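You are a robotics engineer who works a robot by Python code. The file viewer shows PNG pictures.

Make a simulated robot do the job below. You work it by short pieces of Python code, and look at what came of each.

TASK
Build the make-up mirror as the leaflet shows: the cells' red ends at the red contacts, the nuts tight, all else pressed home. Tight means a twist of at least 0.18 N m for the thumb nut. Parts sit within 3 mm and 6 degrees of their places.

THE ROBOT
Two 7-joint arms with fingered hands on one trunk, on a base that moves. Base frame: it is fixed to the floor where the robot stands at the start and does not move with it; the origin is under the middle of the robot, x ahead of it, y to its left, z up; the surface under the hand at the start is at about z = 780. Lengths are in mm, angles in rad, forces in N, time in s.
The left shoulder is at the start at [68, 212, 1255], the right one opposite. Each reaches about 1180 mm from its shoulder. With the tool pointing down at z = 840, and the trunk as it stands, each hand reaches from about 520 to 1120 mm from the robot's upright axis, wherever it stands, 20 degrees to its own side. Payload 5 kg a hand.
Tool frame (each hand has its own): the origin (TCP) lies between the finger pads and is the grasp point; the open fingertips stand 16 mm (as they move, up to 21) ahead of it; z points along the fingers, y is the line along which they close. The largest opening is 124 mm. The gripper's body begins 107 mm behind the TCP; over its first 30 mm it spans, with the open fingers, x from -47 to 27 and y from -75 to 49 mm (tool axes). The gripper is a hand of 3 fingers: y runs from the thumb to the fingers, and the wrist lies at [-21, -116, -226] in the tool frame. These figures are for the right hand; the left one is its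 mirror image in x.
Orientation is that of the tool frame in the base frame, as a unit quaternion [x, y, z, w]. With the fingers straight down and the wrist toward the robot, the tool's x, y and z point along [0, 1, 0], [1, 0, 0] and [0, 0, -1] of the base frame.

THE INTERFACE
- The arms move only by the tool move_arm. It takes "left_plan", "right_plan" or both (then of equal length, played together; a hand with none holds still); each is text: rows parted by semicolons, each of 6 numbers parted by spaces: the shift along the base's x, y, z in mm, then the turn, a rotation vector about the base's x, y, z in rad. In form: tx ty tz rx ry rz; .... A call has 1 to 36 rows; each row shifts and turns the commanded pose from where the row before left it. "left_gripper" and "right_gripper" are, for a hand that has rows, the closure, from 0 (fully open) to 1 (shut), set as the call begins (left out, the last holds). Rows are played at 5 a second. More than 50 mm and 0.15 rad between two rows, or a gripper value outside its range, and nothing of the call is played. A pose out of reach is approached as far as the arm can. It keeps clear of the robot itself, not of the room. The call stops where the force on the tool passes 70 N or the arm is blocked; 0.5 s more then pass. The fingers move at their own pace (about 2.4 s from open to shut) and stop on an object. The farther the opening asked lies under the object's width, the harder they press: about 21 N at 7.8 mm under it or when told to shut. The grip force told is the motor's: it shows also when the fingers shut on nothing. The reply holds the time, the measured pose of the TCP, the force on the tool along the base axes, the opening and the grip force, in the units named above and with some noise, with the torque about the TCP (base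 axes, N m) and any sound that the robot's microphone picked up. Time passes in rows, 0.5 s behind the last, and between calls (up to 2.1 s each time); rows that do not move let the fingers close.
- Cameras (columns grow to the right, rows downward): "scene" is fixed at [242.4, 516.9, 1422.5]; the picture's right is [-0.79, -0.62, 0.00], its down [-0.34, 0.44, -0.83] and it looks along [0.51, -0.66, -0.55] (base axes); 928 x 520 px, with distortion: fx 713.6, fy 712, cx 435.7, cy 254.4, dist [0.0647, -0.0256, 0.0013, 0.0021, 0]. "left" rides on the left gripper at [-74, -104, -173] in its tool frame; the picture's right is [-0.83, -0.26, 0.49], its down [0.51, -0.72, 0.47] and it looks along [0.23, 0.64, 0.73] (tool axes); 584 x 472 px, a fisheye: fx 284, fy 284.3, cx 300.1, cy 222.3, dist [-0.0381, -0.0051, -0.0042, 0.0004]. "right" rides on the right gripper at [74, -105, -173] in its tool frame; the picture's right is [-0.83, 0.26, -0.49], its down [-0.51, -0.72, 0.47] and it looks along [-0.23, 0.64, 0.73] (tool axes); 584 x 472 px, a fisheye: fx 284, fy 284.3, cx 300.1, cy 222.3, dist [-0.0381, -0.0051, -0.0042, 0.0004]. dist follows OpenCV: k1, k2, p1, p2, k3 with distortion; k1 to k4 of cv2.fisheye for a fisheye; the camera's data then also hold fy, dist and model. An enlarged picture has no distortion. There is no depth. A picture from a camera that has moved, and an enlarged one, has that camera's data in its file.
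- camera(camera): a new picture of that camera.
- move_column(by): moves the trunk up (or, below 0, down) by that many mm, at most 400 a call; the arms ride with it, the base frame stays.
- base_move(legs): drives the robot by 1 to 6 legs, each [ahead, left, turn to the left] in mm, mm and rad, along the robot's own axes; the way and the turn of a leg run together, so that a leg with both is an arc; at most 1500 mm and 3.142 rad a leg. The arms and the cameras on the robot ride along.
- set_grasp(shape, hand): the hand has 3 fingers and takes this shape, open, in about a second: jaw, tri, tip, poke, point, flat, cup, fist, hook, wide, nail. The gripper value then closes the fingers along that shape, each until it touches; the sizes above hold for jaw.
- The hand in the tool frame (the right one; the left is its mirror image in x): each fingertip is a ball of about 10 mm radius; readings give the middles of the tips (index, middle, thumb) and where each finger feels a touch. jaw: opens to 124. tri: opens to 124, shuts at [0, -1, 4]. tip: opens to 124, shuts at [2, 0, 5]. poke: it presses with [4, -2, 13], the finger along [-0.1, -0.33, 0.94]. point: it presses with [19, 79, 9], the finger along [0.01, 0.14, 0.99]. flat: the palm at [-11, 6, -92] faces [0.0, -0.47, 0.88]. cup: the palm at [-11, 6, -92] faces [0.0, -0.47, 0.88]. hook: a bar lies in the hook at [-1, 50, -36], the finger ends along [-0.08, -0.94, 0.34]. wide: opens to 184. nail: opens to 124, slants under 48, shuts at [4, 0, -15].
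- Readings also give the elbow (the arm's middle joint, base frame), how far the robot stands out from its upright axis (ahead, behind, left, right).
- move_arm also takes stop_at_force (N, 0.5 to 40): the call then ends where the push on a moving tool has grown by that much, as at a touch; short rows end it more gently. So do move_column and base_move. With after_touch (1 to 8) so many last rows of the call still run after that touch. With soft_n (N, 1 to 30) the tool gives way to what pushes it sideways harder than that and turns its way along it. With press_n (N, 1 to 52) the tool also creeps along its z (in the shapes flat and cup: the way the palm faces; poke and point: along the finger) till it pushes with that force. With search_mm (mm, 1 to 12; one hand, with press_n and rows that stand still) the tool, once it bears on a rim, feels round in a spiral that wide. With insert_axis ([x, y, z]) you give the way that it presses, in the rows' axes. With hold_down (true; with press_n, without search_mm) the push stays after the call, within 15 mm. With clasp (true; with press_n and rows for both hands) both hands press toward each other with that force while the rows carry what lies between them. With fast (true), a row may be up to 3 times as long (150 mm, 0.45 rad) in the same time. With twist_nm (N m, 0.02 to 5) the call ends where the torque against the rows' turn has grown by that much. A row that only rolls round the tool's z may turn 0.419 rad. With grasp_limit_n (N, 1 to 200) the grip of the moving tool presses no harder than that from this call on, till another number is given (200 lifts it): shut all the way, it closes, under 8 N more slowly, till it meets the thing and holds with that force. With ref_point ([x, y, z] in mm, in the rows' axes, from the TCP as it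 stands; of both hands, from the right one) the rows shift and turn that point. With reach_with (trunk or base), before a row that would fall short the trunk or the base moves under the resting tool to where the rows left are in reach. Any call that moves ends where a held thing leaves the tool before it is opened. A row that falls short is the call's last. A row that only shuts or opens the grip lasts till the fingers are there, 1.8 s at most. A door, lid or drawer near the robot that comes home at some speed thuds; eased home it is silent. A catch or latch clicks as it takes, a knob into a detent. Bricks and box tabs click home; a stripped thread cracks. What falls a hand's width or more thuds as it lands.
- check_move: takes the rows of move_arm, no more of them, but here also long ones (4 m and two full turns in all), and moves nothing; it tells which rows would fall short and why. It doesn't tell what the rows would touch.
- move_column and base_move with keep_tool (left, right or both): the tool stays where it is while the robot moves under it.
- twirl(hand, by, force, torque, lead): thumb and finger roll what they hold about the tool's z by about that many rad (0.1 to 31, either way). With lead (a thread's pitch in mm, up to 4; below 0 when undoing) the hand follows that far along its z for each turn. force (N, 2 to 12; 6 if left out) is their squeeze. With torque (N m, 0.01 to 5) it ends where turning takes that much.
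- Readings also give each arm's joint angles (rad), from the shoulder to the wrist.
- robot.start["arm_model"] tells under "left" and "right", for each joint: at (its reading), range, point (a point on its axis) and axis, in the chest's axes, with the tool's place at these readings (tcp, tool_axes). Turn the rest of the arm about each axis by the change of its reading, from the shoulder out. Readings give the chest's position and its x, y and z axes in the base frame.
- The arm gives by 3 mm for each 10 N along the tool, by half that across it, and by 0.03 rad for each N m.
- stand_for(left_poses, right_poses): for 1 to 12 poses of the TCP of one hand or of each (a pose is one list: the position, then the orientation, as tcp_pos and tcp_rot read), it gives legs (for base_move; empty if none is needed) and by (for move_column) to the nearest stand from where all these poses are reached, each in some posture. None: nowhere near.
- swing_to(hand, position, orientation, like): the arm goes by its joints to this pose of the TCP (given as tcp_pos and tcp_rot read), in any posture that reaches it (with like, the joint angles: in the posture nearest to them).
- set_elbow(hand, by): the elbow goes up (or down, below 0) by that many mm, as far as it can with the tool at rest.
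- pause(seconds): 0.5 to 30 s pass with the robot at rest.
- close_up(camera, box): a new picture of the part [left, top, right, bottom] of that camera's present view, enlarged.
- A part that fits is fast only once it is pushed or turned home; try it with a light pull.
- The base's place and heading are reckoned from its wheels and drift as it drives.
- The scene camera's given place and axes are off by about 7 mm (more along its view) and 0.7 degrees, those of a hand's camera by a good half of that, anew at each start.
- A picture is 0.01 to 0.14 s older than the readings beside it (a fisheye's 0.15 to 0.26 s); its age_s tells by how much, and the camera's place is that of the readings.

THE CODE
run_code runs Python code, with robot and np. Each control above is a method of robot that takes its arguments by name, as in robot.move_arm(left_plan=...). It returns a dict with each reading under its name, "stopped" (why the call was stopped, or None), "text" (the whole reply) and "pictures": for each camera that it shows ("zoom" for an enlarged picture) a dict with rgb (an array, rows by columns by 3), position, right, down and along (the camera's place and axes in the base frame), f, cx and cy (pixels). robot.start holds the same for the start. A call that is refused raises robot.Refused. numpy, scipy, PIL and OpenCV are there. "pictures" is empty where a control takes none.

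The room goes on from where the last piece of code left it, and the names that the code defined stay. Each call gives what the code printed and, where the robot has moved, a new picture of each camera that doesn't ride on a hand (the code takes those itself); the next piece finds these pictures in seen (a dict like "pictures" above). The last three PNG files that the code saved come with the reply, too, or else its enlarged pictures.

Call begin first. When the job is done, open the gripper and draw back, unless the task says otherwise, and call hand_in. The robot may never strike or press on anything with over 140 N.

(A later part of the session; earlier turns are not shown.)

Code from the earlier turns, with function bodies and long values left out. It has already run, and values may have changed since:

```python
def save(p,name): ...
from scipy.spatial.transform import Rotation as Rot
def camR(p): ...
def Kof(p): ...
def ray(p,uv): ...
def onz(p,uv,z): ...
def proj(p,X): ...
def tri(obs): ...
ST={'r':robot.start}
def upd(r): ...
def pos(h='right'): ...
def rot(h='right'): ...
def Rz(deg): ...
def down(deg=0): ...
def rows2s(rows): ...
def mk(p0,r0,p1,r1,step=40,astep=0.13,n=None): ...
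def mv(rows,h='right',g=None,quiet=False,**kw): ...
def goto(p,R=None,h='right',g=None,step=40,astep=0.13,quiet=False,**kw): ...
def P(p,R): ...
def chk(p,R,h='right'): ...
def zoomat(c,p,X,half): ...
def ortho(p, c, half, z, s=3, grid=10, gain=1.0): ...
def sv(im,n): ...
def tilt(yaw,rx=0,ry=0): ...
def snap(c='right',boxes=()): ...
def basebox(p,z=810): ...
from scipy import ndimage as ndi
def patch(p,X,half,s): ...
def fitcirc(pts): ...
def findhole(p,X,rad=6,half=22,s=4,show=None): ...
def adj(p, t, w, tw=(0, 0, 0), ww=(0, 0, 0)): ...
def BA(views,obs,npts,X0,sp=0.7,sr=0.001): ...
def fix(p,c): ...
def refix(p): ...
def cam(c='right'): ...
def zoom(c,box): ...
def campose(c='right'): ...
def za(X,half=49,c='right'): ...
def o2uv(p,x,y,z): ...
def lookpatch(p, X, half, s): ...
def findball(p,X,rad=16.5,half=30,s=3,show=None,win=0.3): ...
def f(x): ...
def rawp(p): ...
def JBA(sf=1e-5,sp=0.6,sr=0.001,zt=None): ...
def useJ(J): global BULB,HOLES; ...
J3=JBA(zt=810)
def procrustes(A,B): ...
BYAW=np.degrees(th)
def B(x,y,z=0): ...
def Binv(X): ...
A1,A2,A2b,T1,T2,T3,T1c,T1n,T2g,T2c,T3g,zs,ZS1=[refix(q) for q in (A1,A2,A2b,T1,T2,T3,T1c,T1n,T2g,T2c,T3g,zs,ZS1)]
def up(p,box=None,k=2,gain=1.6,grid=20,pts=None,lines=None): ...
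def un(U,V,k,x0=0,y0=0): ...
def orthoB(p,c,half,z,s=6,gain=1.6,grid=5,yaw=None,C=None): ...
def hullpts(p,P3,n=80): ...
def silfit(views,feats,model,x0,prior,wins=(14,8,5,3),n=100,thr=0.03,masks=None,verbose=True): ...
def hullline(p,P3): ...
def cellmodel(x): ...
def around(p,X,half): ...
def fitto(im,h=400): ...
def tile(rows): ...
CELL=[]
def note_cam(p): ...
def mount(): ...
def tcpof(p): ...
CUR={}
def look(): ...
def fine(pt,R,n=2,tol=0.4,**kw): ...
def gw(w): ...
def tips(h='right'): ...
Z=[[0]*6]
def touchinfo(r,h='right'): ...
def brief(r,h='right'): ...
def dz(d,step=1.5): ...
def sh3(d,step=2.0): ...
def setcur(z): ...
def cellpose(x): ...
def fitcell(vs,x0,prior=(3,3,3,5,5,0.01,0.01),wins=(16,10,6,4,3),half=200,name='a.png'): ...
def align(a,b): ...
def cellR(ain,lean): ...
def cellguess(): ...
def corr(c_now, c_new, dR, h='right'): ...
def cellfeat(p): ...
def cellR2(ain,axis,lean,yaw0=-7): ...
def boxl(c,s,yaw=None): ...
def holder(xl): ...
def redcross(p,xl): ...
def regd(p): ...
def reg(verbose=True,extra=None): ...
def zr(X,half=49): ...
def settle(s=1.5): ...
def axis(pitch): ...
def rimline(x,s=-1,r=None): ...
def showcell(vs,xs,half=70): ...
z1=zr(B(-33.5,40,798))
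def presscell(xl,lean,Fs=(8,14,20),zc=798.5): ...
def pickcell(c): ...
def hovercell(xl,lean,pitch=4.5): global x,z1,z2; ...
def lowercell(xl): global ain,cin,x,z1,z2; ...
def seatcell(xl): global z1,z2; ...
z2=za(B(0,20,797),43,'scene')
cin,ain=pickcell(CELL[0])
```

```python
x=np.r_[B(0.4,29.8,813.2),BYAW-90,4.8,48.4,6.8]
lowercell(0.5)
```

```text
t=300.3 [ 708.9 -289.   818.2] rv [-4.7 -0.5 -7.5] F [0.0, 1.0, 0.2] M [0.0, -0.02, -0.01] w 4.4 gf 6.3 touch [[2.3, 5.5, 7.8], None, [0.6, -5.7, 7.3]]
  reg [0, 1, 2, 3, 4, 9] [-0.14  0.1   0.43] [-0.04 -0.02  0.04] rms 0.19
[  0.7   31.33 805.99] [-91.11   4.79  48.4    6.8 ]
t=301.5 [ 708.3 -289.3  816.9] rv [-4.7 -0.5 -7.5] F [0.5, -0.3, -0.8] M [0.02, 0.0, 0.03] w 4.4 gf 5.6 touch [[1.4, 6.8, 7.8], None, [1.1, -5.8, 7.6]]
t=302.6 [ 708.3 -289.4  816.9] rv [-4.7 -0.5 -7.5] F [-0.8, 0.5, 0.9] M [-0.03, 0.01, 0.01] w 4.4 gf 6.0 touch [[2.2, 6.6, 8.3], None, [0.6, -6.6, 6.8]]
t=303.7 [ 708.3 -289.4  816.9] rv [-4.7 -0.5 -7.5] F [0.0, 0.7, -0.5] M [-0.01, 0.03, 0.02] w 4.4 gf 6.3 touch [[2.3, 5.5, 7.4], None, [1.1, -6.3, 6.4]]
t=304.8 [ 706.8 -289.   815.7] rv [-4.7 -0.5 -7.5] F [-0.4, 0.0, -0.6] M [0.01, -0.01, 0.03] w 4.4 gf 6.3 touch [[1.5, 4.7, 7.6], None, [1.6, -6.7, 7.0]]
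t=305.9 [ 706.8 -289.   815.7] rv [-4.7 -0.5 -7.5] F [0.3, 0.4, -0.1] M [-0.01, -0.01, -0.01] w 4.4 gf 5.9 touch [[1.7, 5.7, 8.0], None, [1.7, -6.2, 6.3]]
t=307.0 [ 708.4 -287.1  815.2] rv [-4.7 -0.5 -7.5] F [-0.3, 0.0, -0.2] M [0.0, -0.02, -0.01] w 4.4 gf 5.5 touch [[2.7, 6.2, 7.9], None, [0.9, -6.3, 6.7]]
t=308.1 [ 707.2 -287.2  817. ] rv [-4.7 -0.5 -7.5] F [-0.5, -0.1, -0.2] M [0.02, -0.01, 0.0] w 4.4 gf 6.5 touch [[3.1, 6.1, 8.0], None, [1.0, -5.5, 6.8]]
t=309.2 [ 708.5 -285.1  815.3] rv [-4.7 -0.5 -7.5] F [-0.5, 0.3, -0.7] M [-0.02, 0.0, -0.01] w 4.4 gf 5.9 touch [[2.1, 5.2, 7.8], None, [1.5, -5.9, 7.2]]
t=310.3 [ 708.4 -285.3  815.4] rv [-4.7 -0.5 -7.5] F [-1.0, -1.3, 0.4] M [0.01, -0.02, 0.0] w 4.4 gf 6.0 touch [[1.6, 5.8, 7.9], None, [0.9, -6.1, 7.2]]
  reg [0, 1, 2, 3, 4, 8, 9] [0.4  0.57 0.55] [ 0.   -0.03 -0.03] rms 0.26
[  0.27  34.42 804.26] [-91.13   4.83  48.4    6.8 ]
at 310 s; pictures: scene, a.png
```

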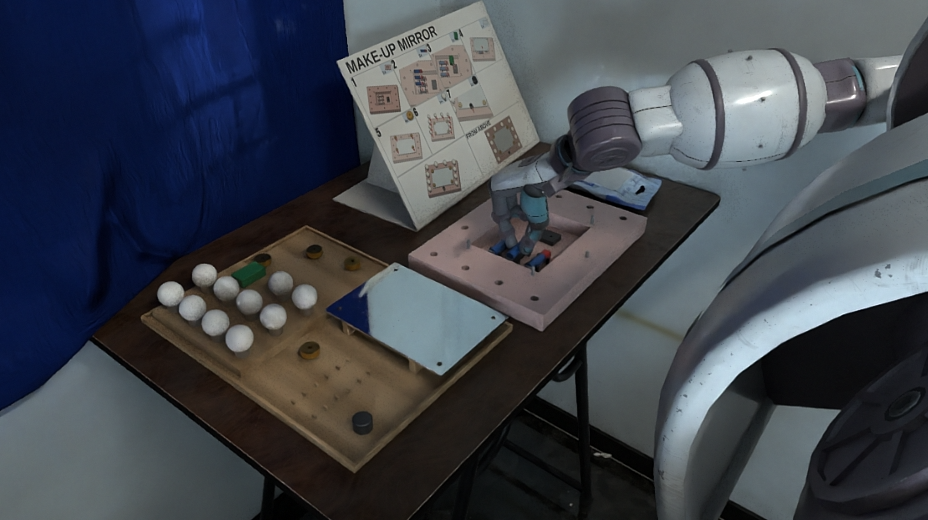

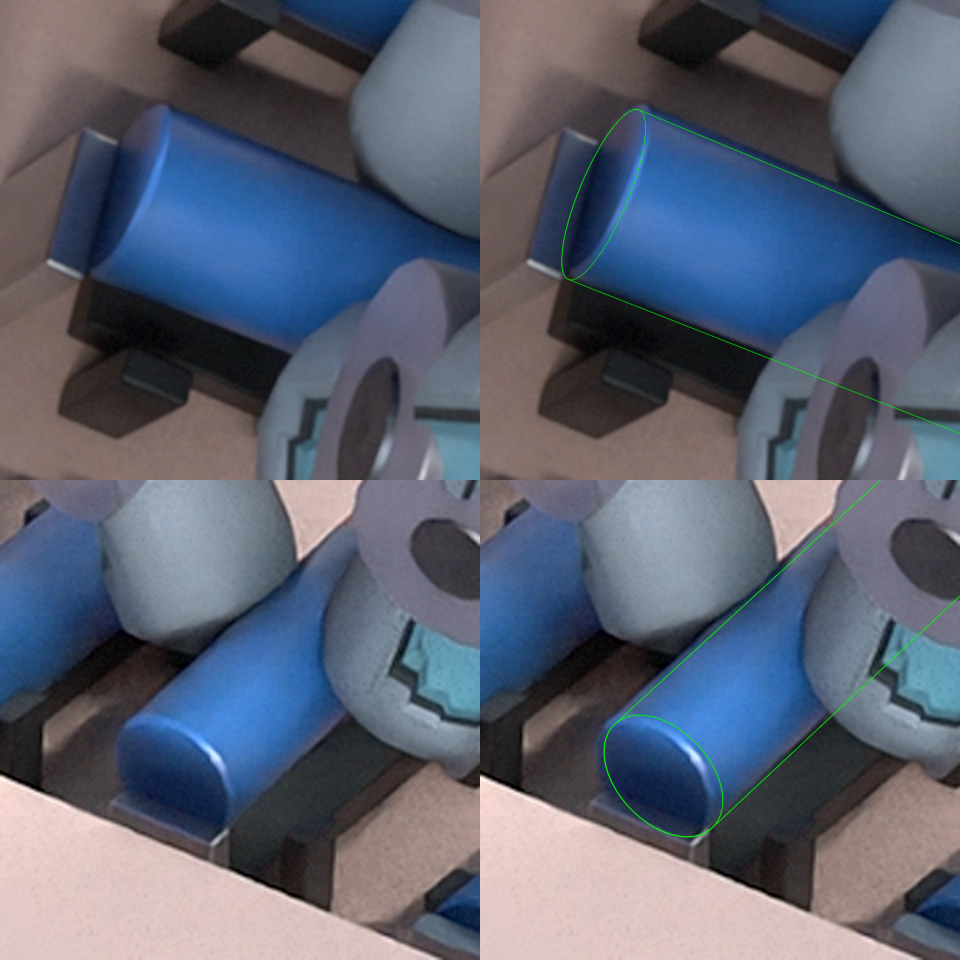

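```python
seatcell(0.5)
```

```text
t=312.1 [ 708.3 -287.8  812.5] rv [-0.8 -0.2 -7.5] F [-0.4, -1.3, 1.7] M [0.0, 0.0, -0.01] w 4.6 gf 6.0 touch [[2.5, 6.6, 8.4], None, [1.3, -6.9, 6.6]]
t=313.7 [ 708.  -289.   810.7] rv [-0.8 -0.2 -7.5] F [0.0, -0.7, 1.0] M [-0.01, -0.02, -0.02] w 4.6 gf 6.5 touch [[1.7, 5.8, 8.1], None, [1.7, -6.5, 6.6]]
    >> stopped in row 5 (right hand): the force on the tool changed by as much as was asked
  reg [0, 1, 2, 3, 4, 8, 9] [-1.09 -0.06 -0.69] [-0.05  0.02  0.05] rms 0.17
[  0.1   33.55 799.04] [-91.     0.93  48.4    6.8 ]
at 314 s; pictures: scene, a.png
```

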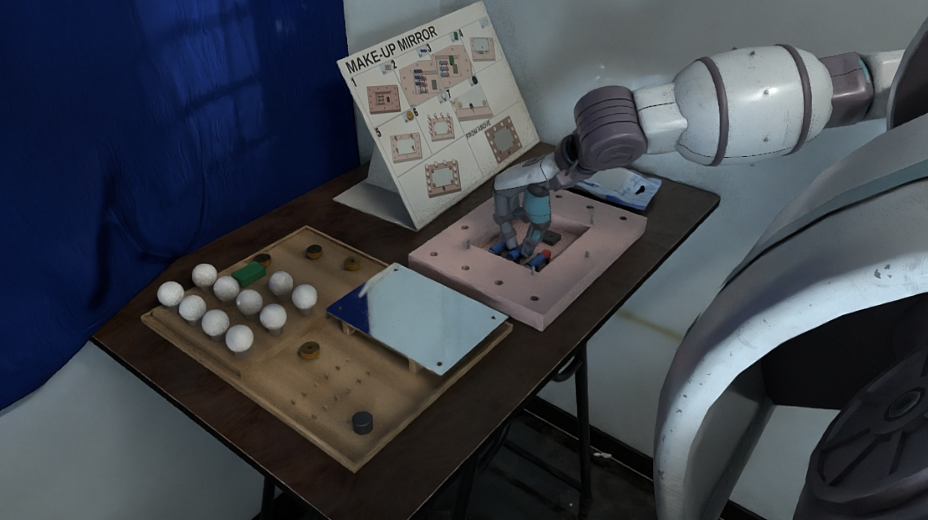

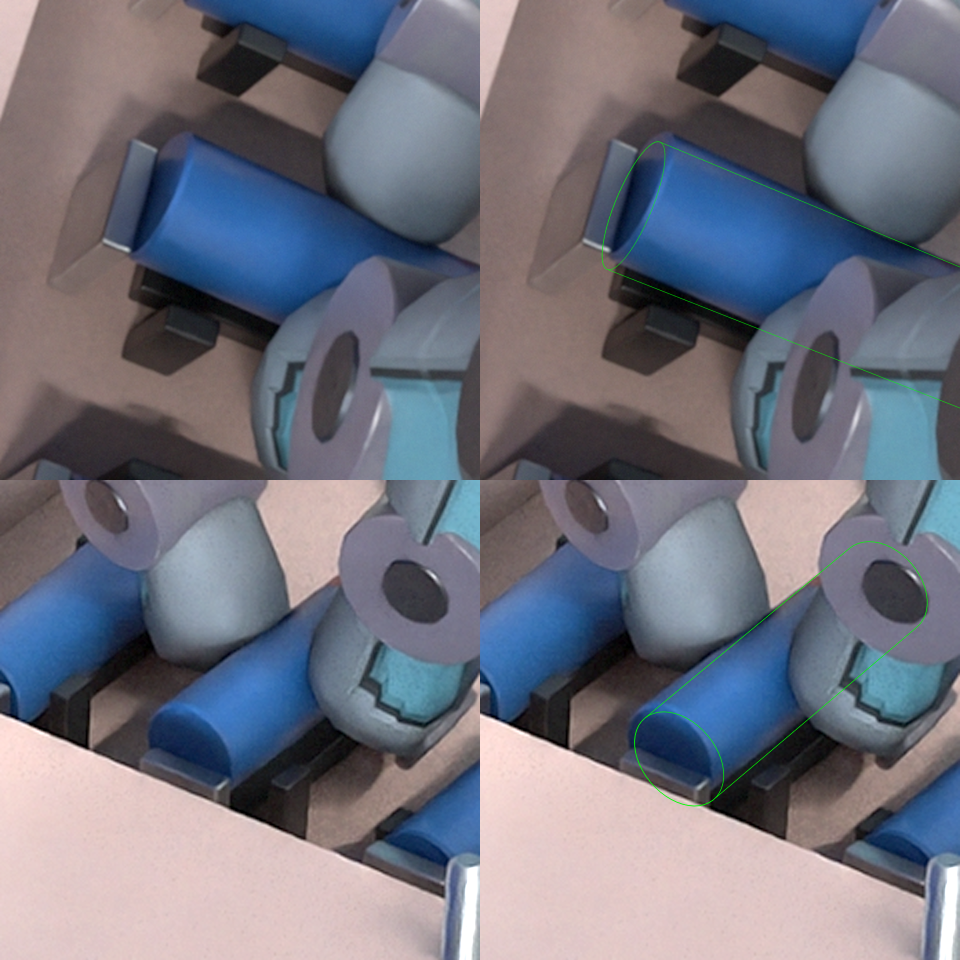

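```python
r=mv(Z*5,g=gw(17)); print(tips())
r=mv(sh3(-CUR['R'].apply([0,0,1])*18,3)+Z)
presscell(0.5,0,Fs=(8,15,18),zc=799.5)
mv(dz(60,10),quiet=True)
goto([770,-400,880],tilt(0),quiet=True); settle(2); p=reg()
z1=zr(B(0,0,790),75); z2=za(B(0,20,797),43,'scene')
L=lambda p:[hullline(p,cellmodel([*B(xl,33.5,794),BYAW-90,0,48.4,6.9])) for xl in (-33.5,0.5,34.5)]
sv(tile([[fitto(up(z1,None,1.3,grid=0,lines=L(z1)),700),fitto(up(z2,[200,100,750,450],2,grid=0,lines=L(z2)),700)]]),'a.png')
sv(orthoB(z1,[0,-43],30,790.5,s=12,gain=2.5),'b.png')
```

```text
t=315.8 [ 708.  -289.   810.3] rv [-0.8 -0.2 -7.5] F [-0.5, 0.3, 0.2] M [-0.03, 0.03, 0.02] w 16.0 gf 0.0 touch None
[[  4.3  19.    6.2]
 [-11.9  -5.6 -57. ]
 [  0.5 -20.3   3.6]]
t=317.6 [ 707.  -287.3  827.9] rv [-0.9 -0.2 -7.5] F [-1.0, -0.8, 0.3] M [0.02, 0.01, -0.02] w 15.6 gf 0.1 touch None
  reg [0, 1, 2, 3, 9] [-0.11  0.34 -0.36] [-0.02  0.01  0.  ] rms 0.15
[-0.98  0.77 -9.3 ]
t=323.6 [ 708.6 -287.5  819.3] rv [ 0.2 -0.1 -8. ] F [-0.4, 0.8, 1.0] M [0.02, -0.02, -0.04] w 0.0 gf 21.6 touch None
    >> stopped in row 7 (right hand): the force on the tool changed by as much as was asked
t=325.3 [ 709.  -289.6  816.2] rv [ 0.3 -0.2 -8. ] F [2.0, 1.8, 7.0] M [0.01, -0.02, 0.0] w 0.0 gf 20.8 touch None
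t=326.6 [ 708.  -288.   812.8] rv [ 0.2 -0.3 -8. ] F [0.9, -0.3, 15.4] M [0.02, -0.03, -0.01] w 0.0 gf 21.3 touch None
    >> heard: snap
t=328.3 [ 708.5 -287.9  812.8] rv [ 0.3 -0.3 -8.1] F [2.1, 0.6, 18.3] M [0.01, 0.01, 0.0] w 0.0 gf 13.0 touch None
  reg [0, 1, 2, 4, 5, 7, 8] [0.   1.27 0.77] [ 0.01 -0.01  0.  ] rms 0.10
at 334 s; pictures: scene, a.png, b.png
```

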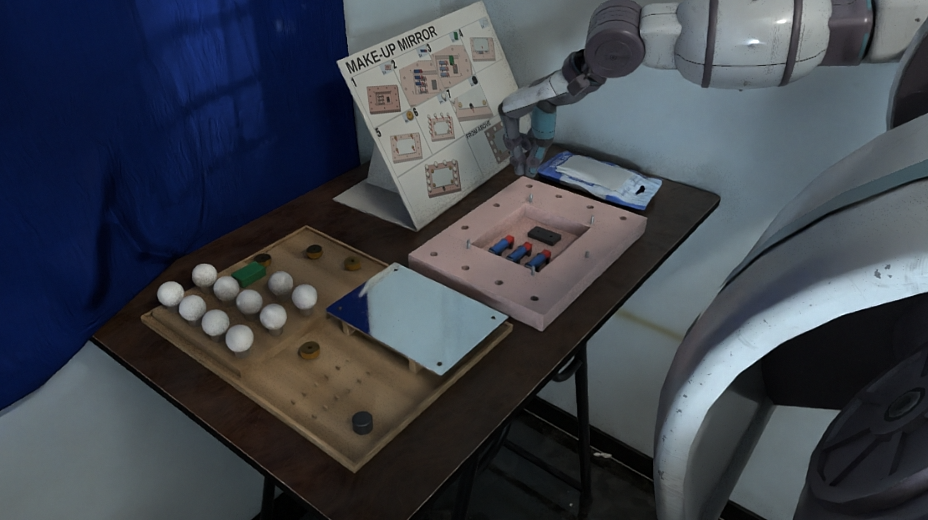

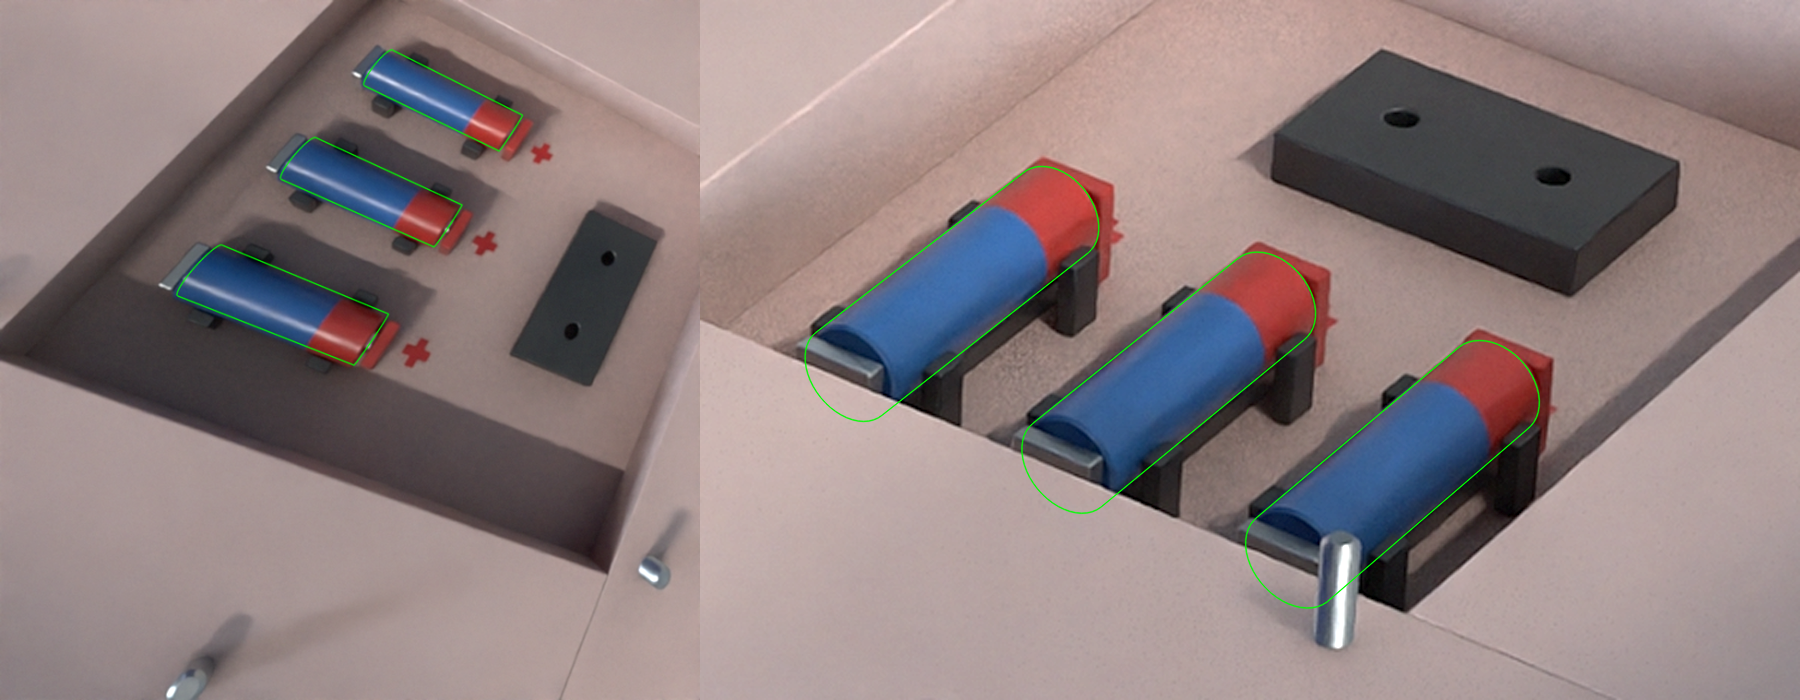

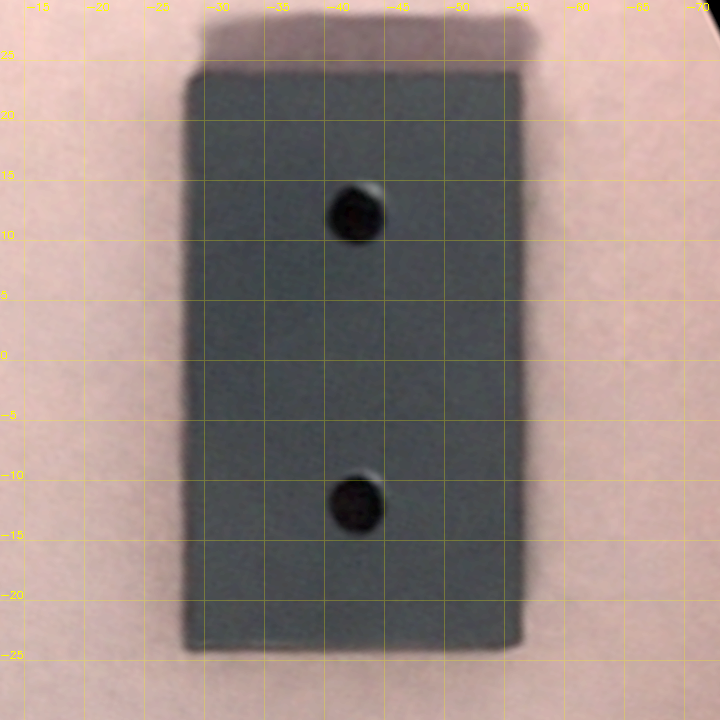

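```python
def greenfeat(p):
    f=p['rgb'].astype(float)+2; r_,g_=f[...,0],f[...,1]
    return ndi.gaussian_filter(np.clip(((g_-r_)/(g_+r_)+0.03)/0.4,0,1),0.8)
def boxmodel(x):
    # centre, yaw, rx, ry, sizes
    P_=np.array([[i,j,k] for k in (-1,1) for i,j in ((-1,-1),(1,-1),(1,1),(-1,1))])*np.array(x[6:9])/2
    return (Rot.from_rotvec(np.radians([x[4],x[5],0]))*Rz(x[3])).apply(P_)+x[:3]
def boxlines(x):
    P_=boxmodel(x); return [P_[[0,1,2,3,0,4,5,6,7,4]],P_[[1,5]],P_[[2,6]],P_[[3,7]]]
X,e=tri([(T2g,(291,158)),(T3g,(147,64)),(ZS1,(399,147))]); print(X,e)
vs=[T2g,T3g,ZS1]
v=silfit(vs,[greenfeat(p) for p in vs],lambda v:boxmodel([*v[:4],0,0,*v[4:]]),[X[0],X[1],X[2]-6,88,44,24,12],[5,5,5,5,5,5,5],wins=(16,10,6,4,3),n=200,thr=0.06)
GM=np.r_[v[:4],0,0,v[4:]]
sv(tile([[fitto(up(p,around(p,GM[:3],130 if p['cam']!='scene' else 80),3,grid=0,gain=2.5,lines=boxlines(GM)),550) for p in vs]]),'a.png')
NUT=[]
for ob in [[(T2g,(472,290)),(T3g,(332,124)),(ZS1,(447,101))],[(T3g,(446,330)),(ZS1,(611,77))],[(T3g,(379,542)),(ZS1,(734,116))]]:
    X,e=tri(ob); NUT.append(X); print(X,np.array(e))
X=onz(ZS1,(598,396),NUT[2][2]); print(X); NUT.append(X)
```

```text
[987.57  12.02 812.82] [0.6038479255462137, 0.1665908675948481, 0.4524317186137764]
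fit [989.61  13.61 804.88  88.25  41.83  25.37  13.56] n [194, 77, 157] medres 0.55
[1014.05  -37.13  800.05] [1.11 1.36 0.37]
[ 968.76 -101.96  796.88] [0.83 0.83]
[ 898.35 -113.73  796.61] [0.68 0.68]
[807.76  65.27 796.61]
at 334 s; pictures: a.png
```

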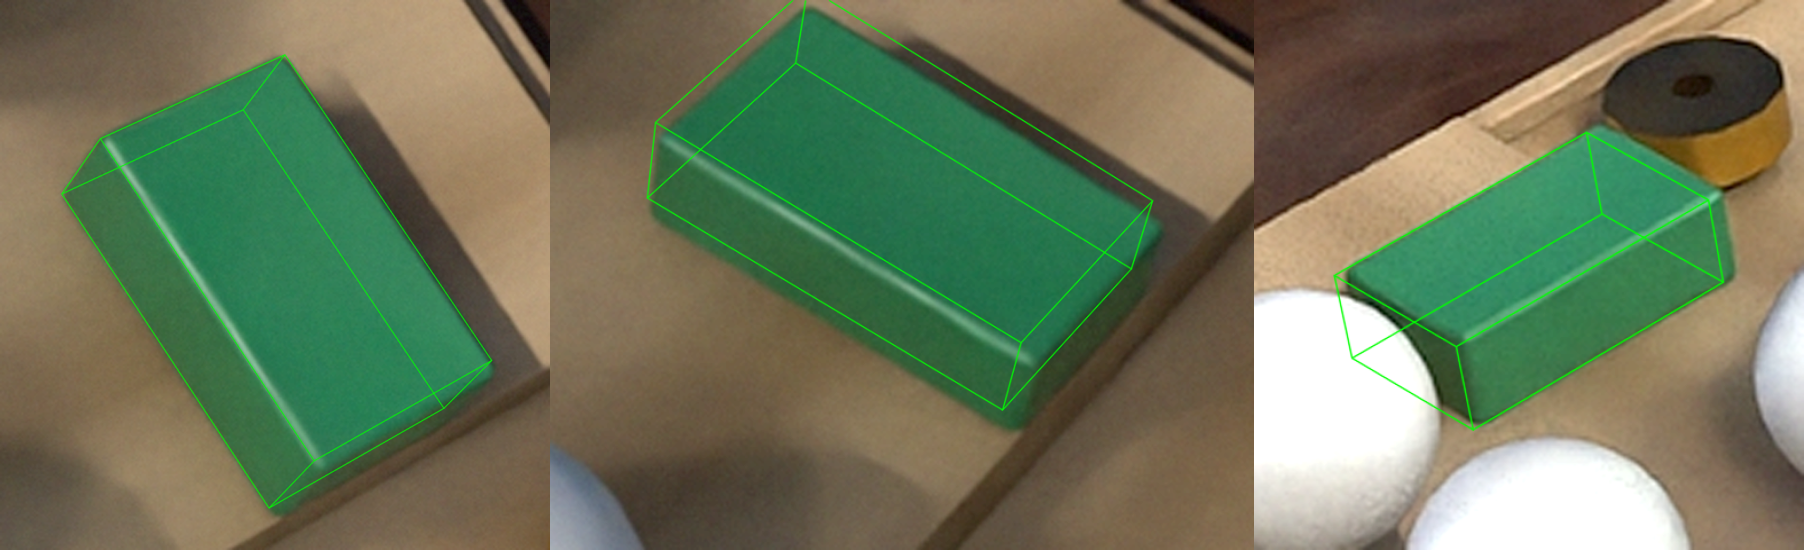

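```python
V=J3[6]
def vfix(p,i): return adj(p,np.zeros(3),np.zeros(3),V[i,:3],V[i,3:])
vs=[vfix(T2g,9),vfix(T3g,10),ZS1]
v=silfit(vs,[greenfeat(p) for p in vs],lambda v:boxmodel([*v[:4],0,0,*v[4:]]),[988,12.5,804.5,88,44,24,14],[5,5,5,5,5,5,5],wins=(16,10,6,4,3),n=200,thr=0.06)
GM=np.r_[v[:4],0,0,v[4:]]
goto([760,-250,930],tilt(0),quiet=True)
upd(robot.set_grasp(shape='jaw',hand='right'))
Rg=down(-1.8); Pg=np.r_[GM[:2],815]-Rg.apply([-3,0,0])
goto(Pg+[0,0,100],Rg,g=gw(34),quiet=True); goto(Pg+[0,0,30],Rg,step=12,quiet=True); settle(2.5); brief(ST['r']); print(tips())
z1=za(GM[:3],49); setcur(z1); z2=za(GM[:3]+[0,0,15],50,'scene')
v=silfit([z1,z2],[greenfeat(p) for p in (z1,z2)],lambda v:boxmodel([*v[:4],0,0,*GM[6:]]),GM[:4],[5,5,5,5],wins=(16,10,6,4,3),n=200,thr=0.06)
G2=np.r_[v,0,0,GM[6:]]
sv(tile([[up(z1,None,1.2,grid=0,gain=2.5,lines=boxlines(G2)),fitto(up(z2,None,1,grid=0,gain=2,lines=boxlines(G2)),701)]]),'a.png'); print(CUR['p'])
```

```text
fit [987.26  12.49 806.64  88.14  41.4   24.96  13.81] n [190, 183, 181] medres 0.69
t=345.5 [988.5  10.9 844.8] rv [ 0.1 -0.1 -1.9] F [-0.5, 0.0, -0.1] M [-0.02, -0.04, 0.02] w 35.1 gf 0.1 touch None
[[  8.8  26.1   5.7]
 [-16.   27.7   3.5]
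 [ -0.3 -28.4   3. ]]
fit [987.3   13.23 806.52  88.04] n [118, 141] medres 0.36
[988.4   11.96 844.7 ]
at 346 s; pictures: scene, a.png
```

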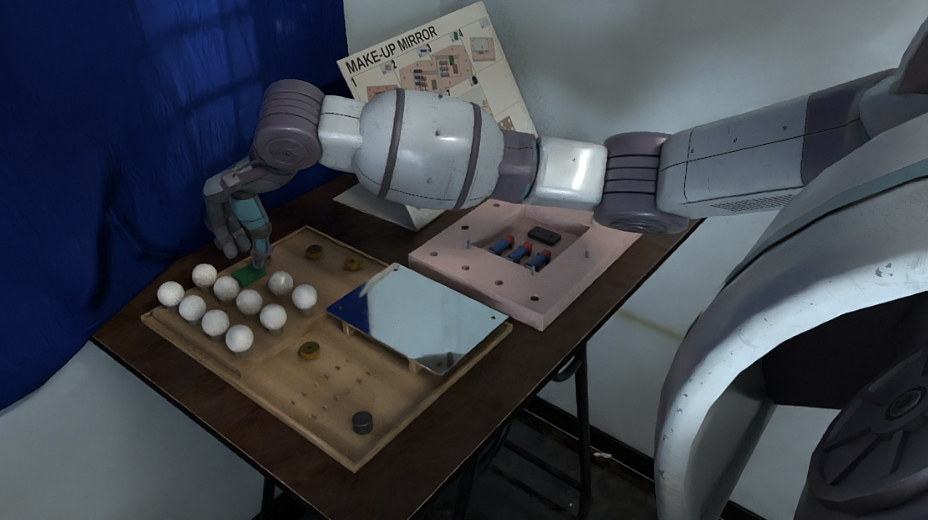

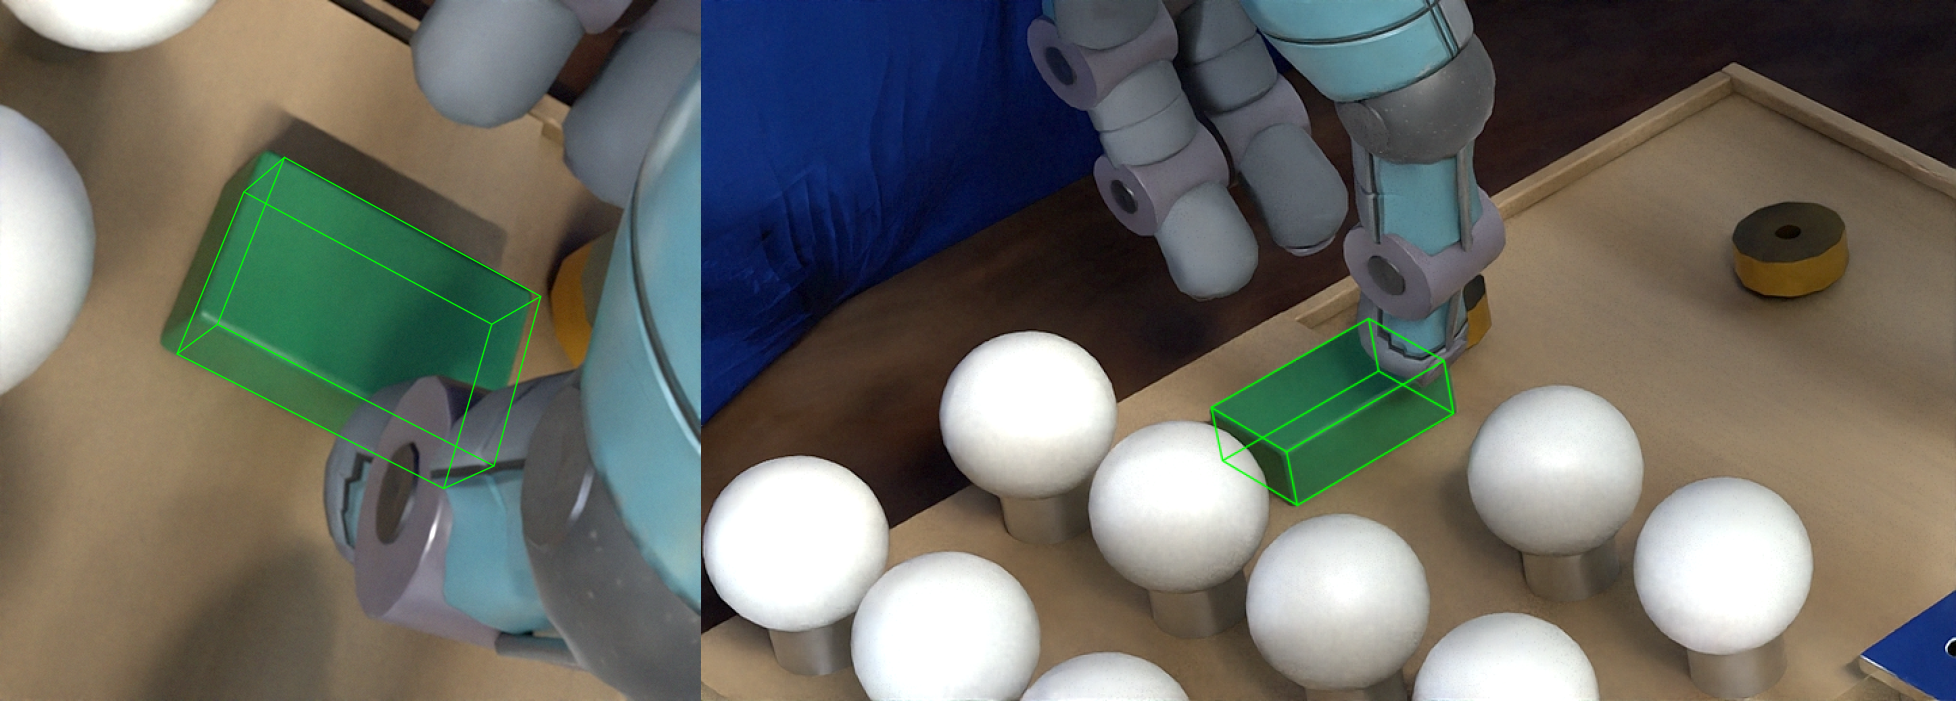

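```python
v=silfit([z1],[greenfeat(z1)],lambda v:boxmodel([*v[:2],G2[2],G2[3],0,0,*GM[6:]]),G2[:2]+[0,2],[5,5],wins=(20,14,8,4,3),n=200,thr=0.06)
d=np.r_[v,0]-Rg.apply([-3,-0.8,0])-CUR['p']; print(d)
mv(sh3([d[0],d[1],-12],3)+Z*2,quiet=True)
r=mv(dz(-22,1.5),stop_at_force=2)
r=mv(Z*9,g=1.0,grasp_limit_n=14); print(tips())
r=mv(dz(24,2)+Z*2,stop_at_force=8); print(tips())
z1=za(pos()-[0,0,12],49); setcur(z1); z2=za(pos(),45,'scene')
sv(tile([[up(z1,None,1.2,grid=0,gain=2.5),fitto(up(z2,None,1,grid=0,gain=2),701)]]),'a.png'); print(CUR['p'])
```

```text
fit [987.34  14.51] n [121] medres 0.36
[  -0.16    5.52 -844.7 ]
t=350.0 [989.5  18.6 815.9] rv [ 0.1 -0.1 -1.9] F [-0.3, -0.3, 0.0] M [0.0, 0.0, -0.02] w 35.3 gf 0.1 touch None
    >> stopped in row 13 (right hand): the force on the tool changed by as much as was asked
t=352.2 [989.6  18.6 815.9] rv [ 0.1 -0.2 -1.9] F [0.0, 0.8, -0.4] M [-0.02, 0.02, -0.02] w 22.9 gf 13.8 touch [[8.3, 11.9, 4.7], [-16.4, 12.8, 4.3], [0.1, -14.3, 3.5]]
[[  8.5  19.6   5. ]
 [-16.4  20.5   3.9]
 [  0.2 -22.2   3.2]]
t=355.2 [989.4  17.9 840.3] rv [ 0.1 -0.1 -1.9] F [0.6, 0.5, -0.7] M [0.04, 0.01, 0.01] w 22.9 gf 13.8 touch [[8.3, 11.7, 5.5], [-15.7, 13.1, 4.1], [-0.1, -13.4, 3.1]]
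[[  8.5  19.6   5. ]
 [-16.4  20.5   3.9]
 [  0.2 -22.2   3.2]]
[989.38  17.21 840.55]
at 355 s; pictures: scene, a.png
```

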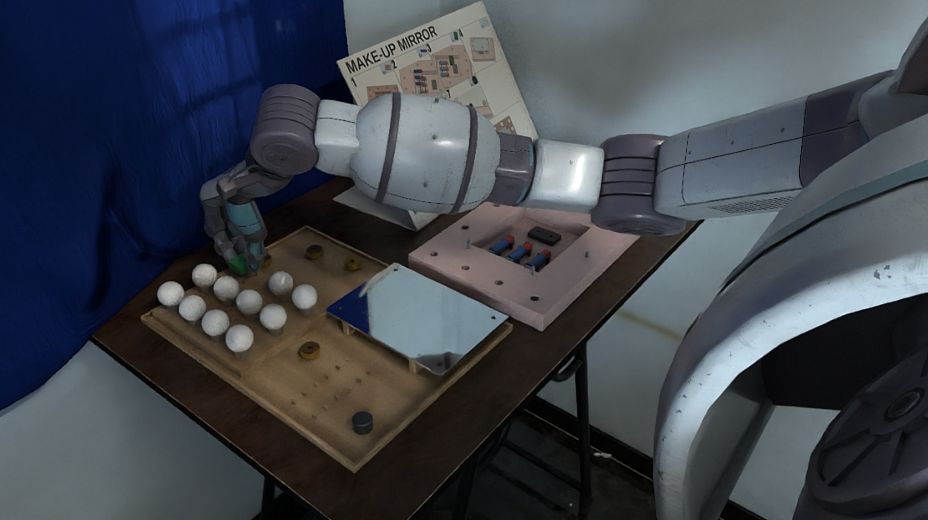

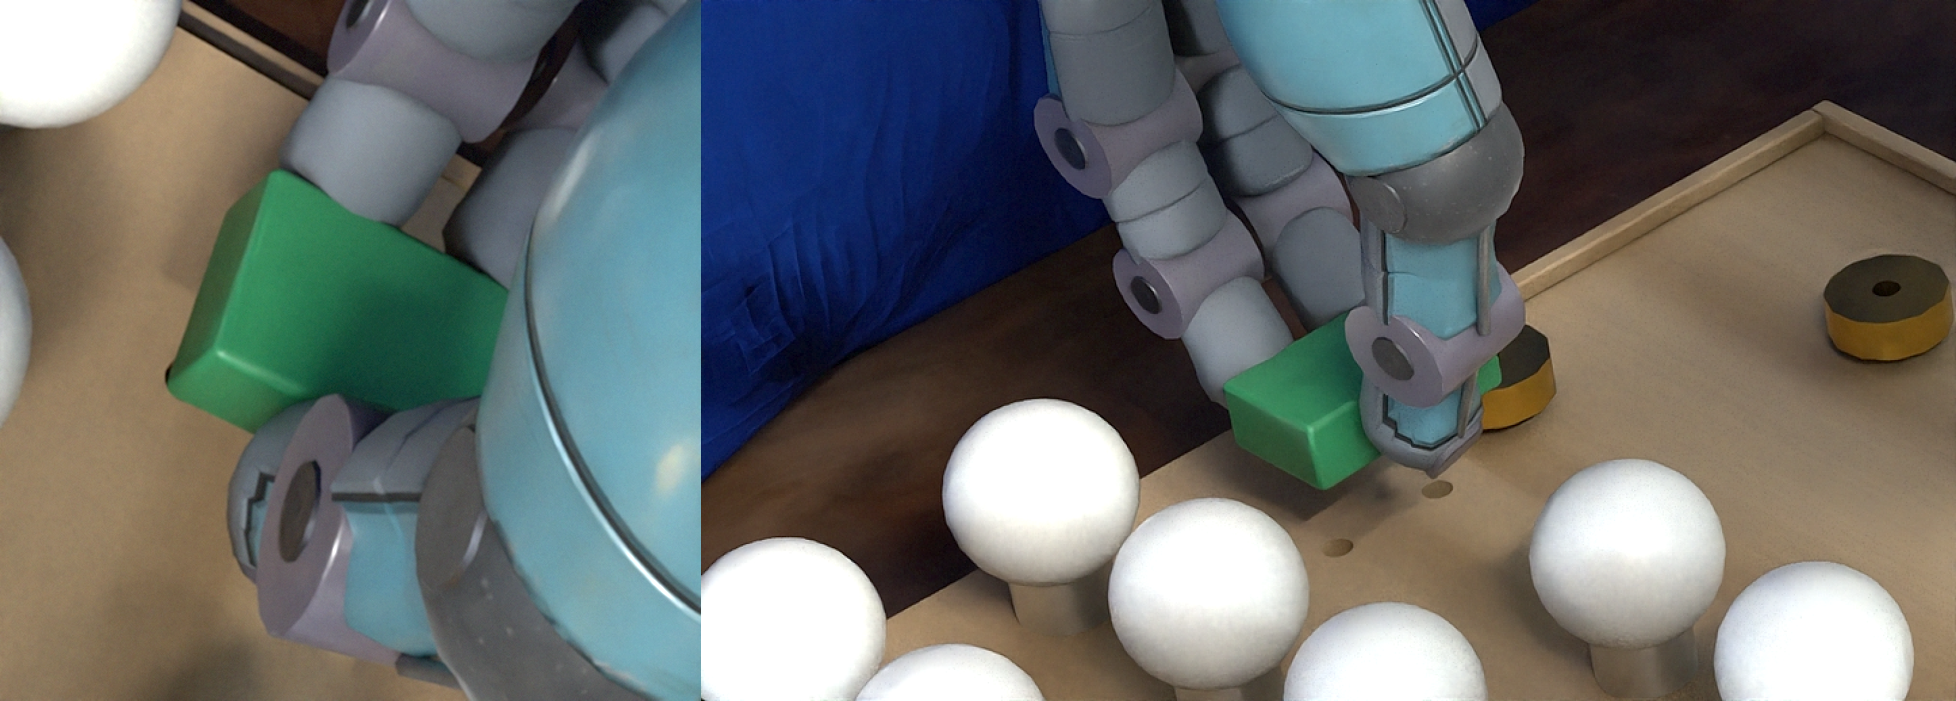

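```python
k=701/518
for uv in [(1338,547),(1438,489)]: print(onz(z2,((uv[0]-701)/k,uv[1]/k),799.6))
v=silfit([z1,z2],[greenfeat(p) for p in (z1,z2)],lambda v:boxmodel([*v[:6],*GM[6:]]),[*(CUR['p']+CUR['R'].apply([-3,-1,9.5])),88,0,0],[3,3,3,3,2,2],wins=(16,10,6,4,3),n=200,thr=0.06)
G2=np.r_[v,GM[6:]]; sv(tile([[up(z1,None,1,grid=0,gain=2.5,lines=boxlines(G2)),fitto(up(z2,[200,100,750,450],2,grid=0,gain=2,lines=boxlines(G2)),584)]]),'b.png')
def Rof(x): return Rot.from_rotvec(np.radians([x[4],x[5],0]))*Rz(x[3])
gin=CUR['R'].inv().apply(G2[:3]-CUR['p']); gRin=CUR['R'].inv()*Rof(G2); print(gin)
mv(dz(70,15),quiet=True)
Rt=down(BYAW+90); Cg=B(0.2,-42.7,791.2+7+16)
goto([800,-230,915],down(50),step=30,quiet=True)
goto(Cg+[0,0,70]-Rt.apply(gin),Rt,step=25,quiet=True); goto(Cg+[0,0,2]-Rt.apply(gin),Rt,step=10,quiet=True); settle(2.5); brief(ST['r'])
def gguess():
    c=CUR['p']+CUR['R'].apply(gin); R=CUR['R']*gRin; a=R.apply([1,0,0]); yaw=np.degrees(np.arctan2(a[1],a[0])); w=np.degrees((R*Rz(yaw).inv()).as_rotvec())
    return np.r_[c,yaw,w[:2]]
def gmeasure():
    global G2,z1,z2
    p=reg(); g=gguess(); z1=zr(g[:3]-[0,0,6]); z2=za(g[:3],43,'scene'); print('guess',Binv(g[:3]),g[3:])
    v=silfit([z1,z2],[greenfeat(p) for p in (z1,z2)],lambda v:boxmodel([*v[:6],*GM[6:]]),g,[2,2,2,2,1,1],wins=(14,8,5,3),n=200,thr=0.06)
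    G2=np.r_[v,GM[6:]]; print(Binv(v[:3]),v[3]-BYAW,v[4:])
    sv(tile([[up(z1,None,1.3,grid=0,gain=2.5,lines=boxlines(G2)),fitto(up(z2,[200,80,750,480],2,grid=0,gain=2,lines=boxlines(G2)),759)]]),'a.png')
gmeasure()
```

```text
[986.85  25.33 799.6 ]
[986.01   1.53 799.6 ]
fit [986.53  15.06 830.82  89.76  -0.88  -0.3 ] n [107, 110] medres 0.70
[-2.23 -2.77  9.73]
t=365.7 [ 702.9 -359.6  823.4] rv [ 0.1  0.3 88.7] F [0.0, -0.6, 0.0] M [0.03, 0.05, -0.01] w 22.3 gf 14.3 touch [[7.7, 12.1, 5.5], [-16.1, 10.8, 3.6], [-0.4, -13.9, 2.1]]
  reg [2, 3, 5, 6, 7, 8, 9] [-1.93  3.19  0.61] [ 0.07  0.03 -0.08] rms 0.22
guess [ -0.06 -40.77 814.36] [-179.58    0.12   -0.85]
fit [ 703.58 -361.33  813.73 -182.3    -2.73   -1.22] n [90, 105] medres 1.05
[ -0.55 -40.85 813.73] -181.13593904622516 [-2.73 -1.22]
at 366 s; pictures: scene, b.png, a.png
```

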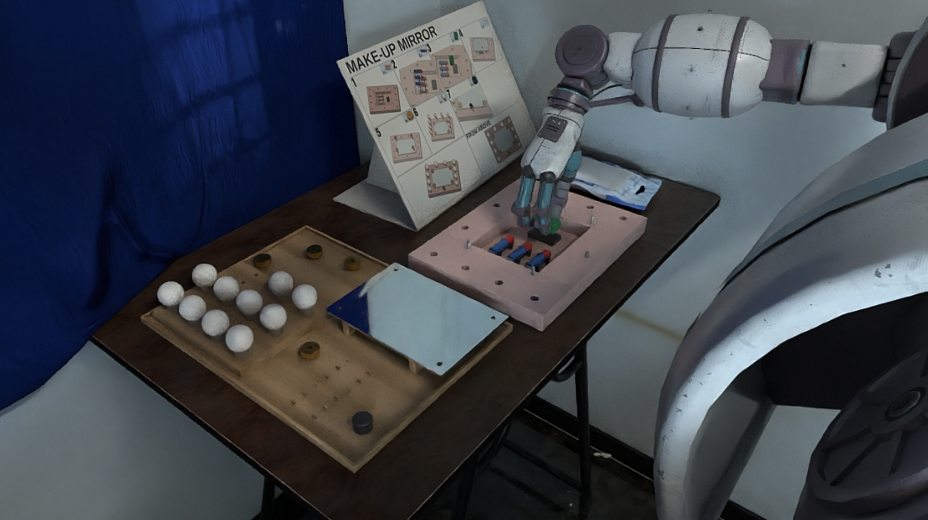

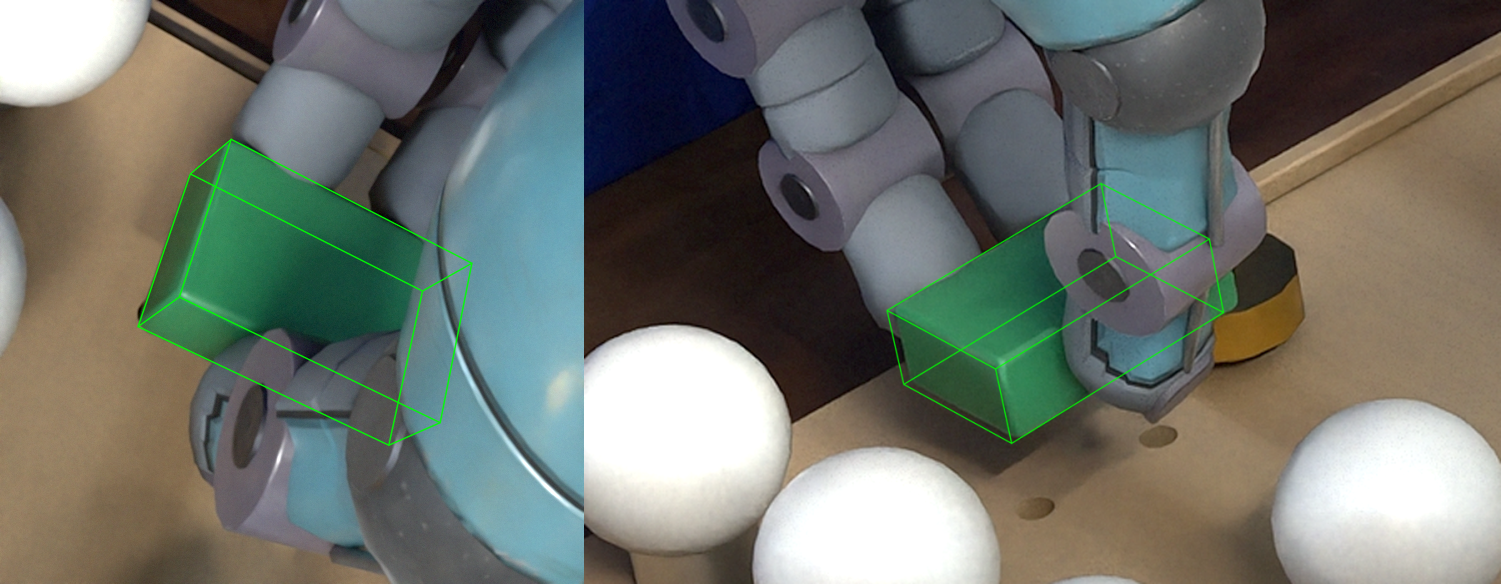

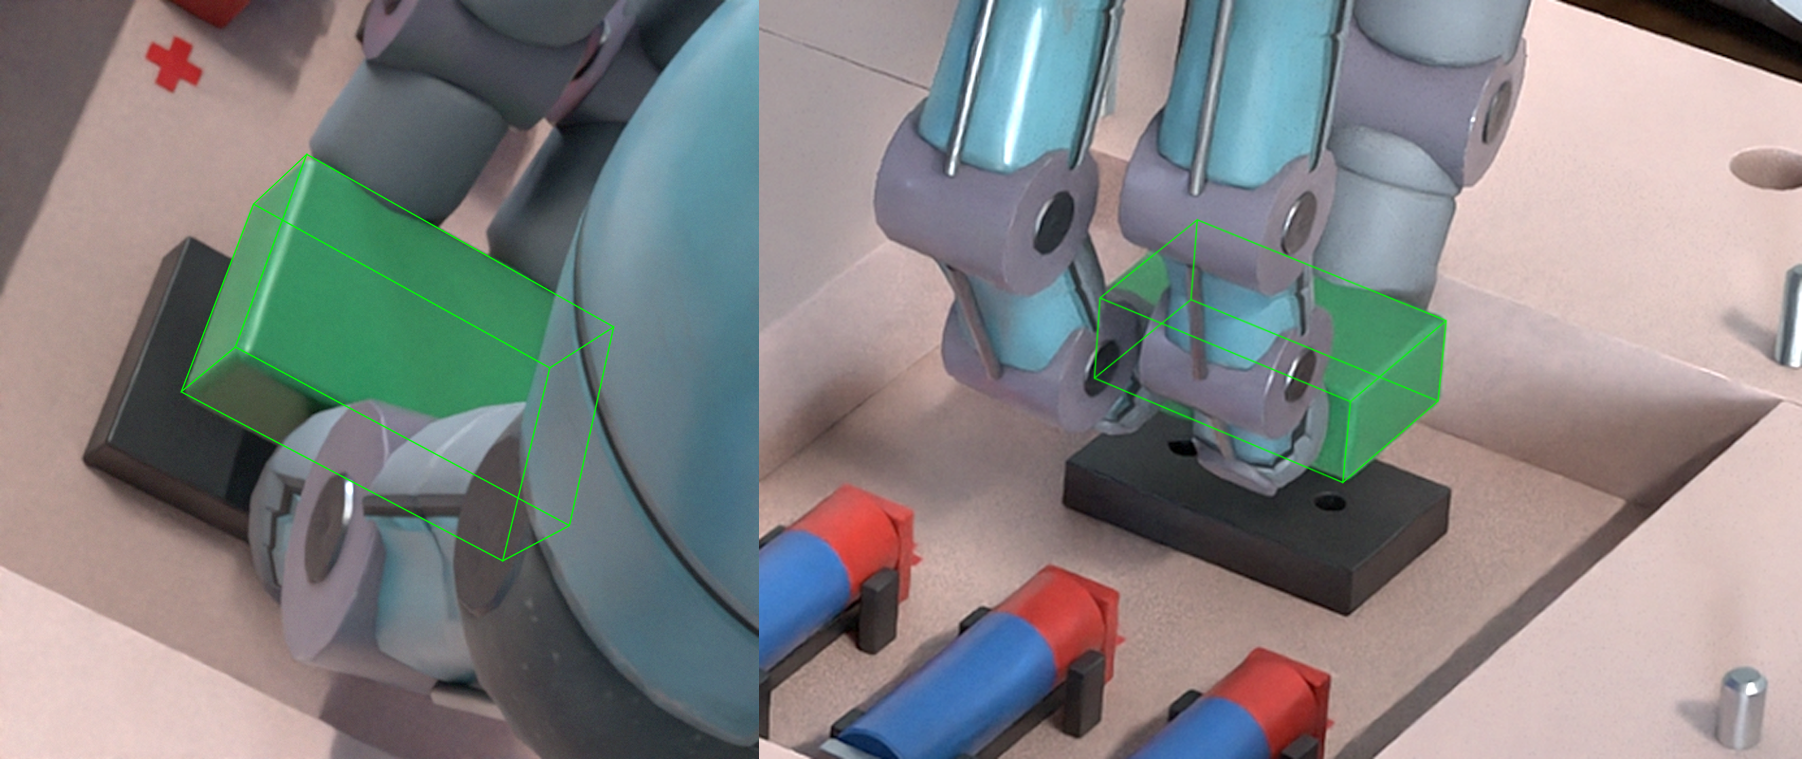

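```python
SPH=np.array([[np.cos(a)*np.cos(b),np.sin(a)*np.cos(b),np.sin(b)] for a in np.arange(12)*np.pi/6 for b in np.radians([-60,-30,0,30,60])]+[[0,0,1],[0,0,-1]])
def rbox(x,rad=0.9):
    C=boxmodel([*x[:6],*(np.array(x[6:9])-2*rad)]); return (C[:,None,:]+rad*SPH[None]).reshape(-1,3)
for p in (vfix(T2g,9),vfix(T3g,10)):
    v=silfit([p],[greenfeat(p)],lambda v:rbox([v[0],v[1],806.6,v[2],0,0,v[3],v[4],14]),[987,13,88,44,25],[5,5,5,5,5],wins=(16,10,6,4,3),n=200,thr=0.06)
GM[6:]=[44,25,14]
v=silfit([z1,z2],[greenfeat(p) for p in (z1,z2)],lambda v:rbox([*v[:6],*GM[6:]]),G2[:6]+[1,0,0,1,2,1],[2,2,2,2,1,1],wins=(10,8,5,3),n=200,thr=0.06); print(Binv(v[:3]),v[3]-BYAW)
v=silfit([z1,z2],[greenfeat(p) for p in (z1,z2)],lambda v:rbox([*v[:4],0,0,*GM[6:]]),G2[:4]+[1,0,0,1],[2,2,2,2],wins=(10,8,5,3),n=200,thr=0.06); print(Binv(v[:3]),v[3]-BYAW)
G2=np.r_[v,0,0,GM[6:]]; sk=boxl(B(0.2,-42.6,787.3),[48,28,7.8])
sv(tile([[up(z1,[40,80,500,480],2,grid=0,gain=2.5,lines=boxlines(G2)+sk),fitto(up(z2,[340,170,620,420],3,grid=0,gain=2,lines=boxlines(G2)+sk),800)]]),'a.png')
```

```text
fit [987.41  12.5   88.07  41.61  25.72] n [192] medres 0.32
fit [987.06  13.25  88.23  40.65  25.75] n [188] medres 0.32
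fit [ 704.32 -360.79  813.49 -180.35   -5.24   -0.08] n [75, 101] medres 1.16
[  0.18 -40.29 813.49] -179.1825030322299
fit [ 704.41 -361.    813.51 -179.3 ] n [78, 103] medres 1.67
[  0.27 -40.5  813.51] -178.1402530182261
at 366 s; pictures: a.png
```

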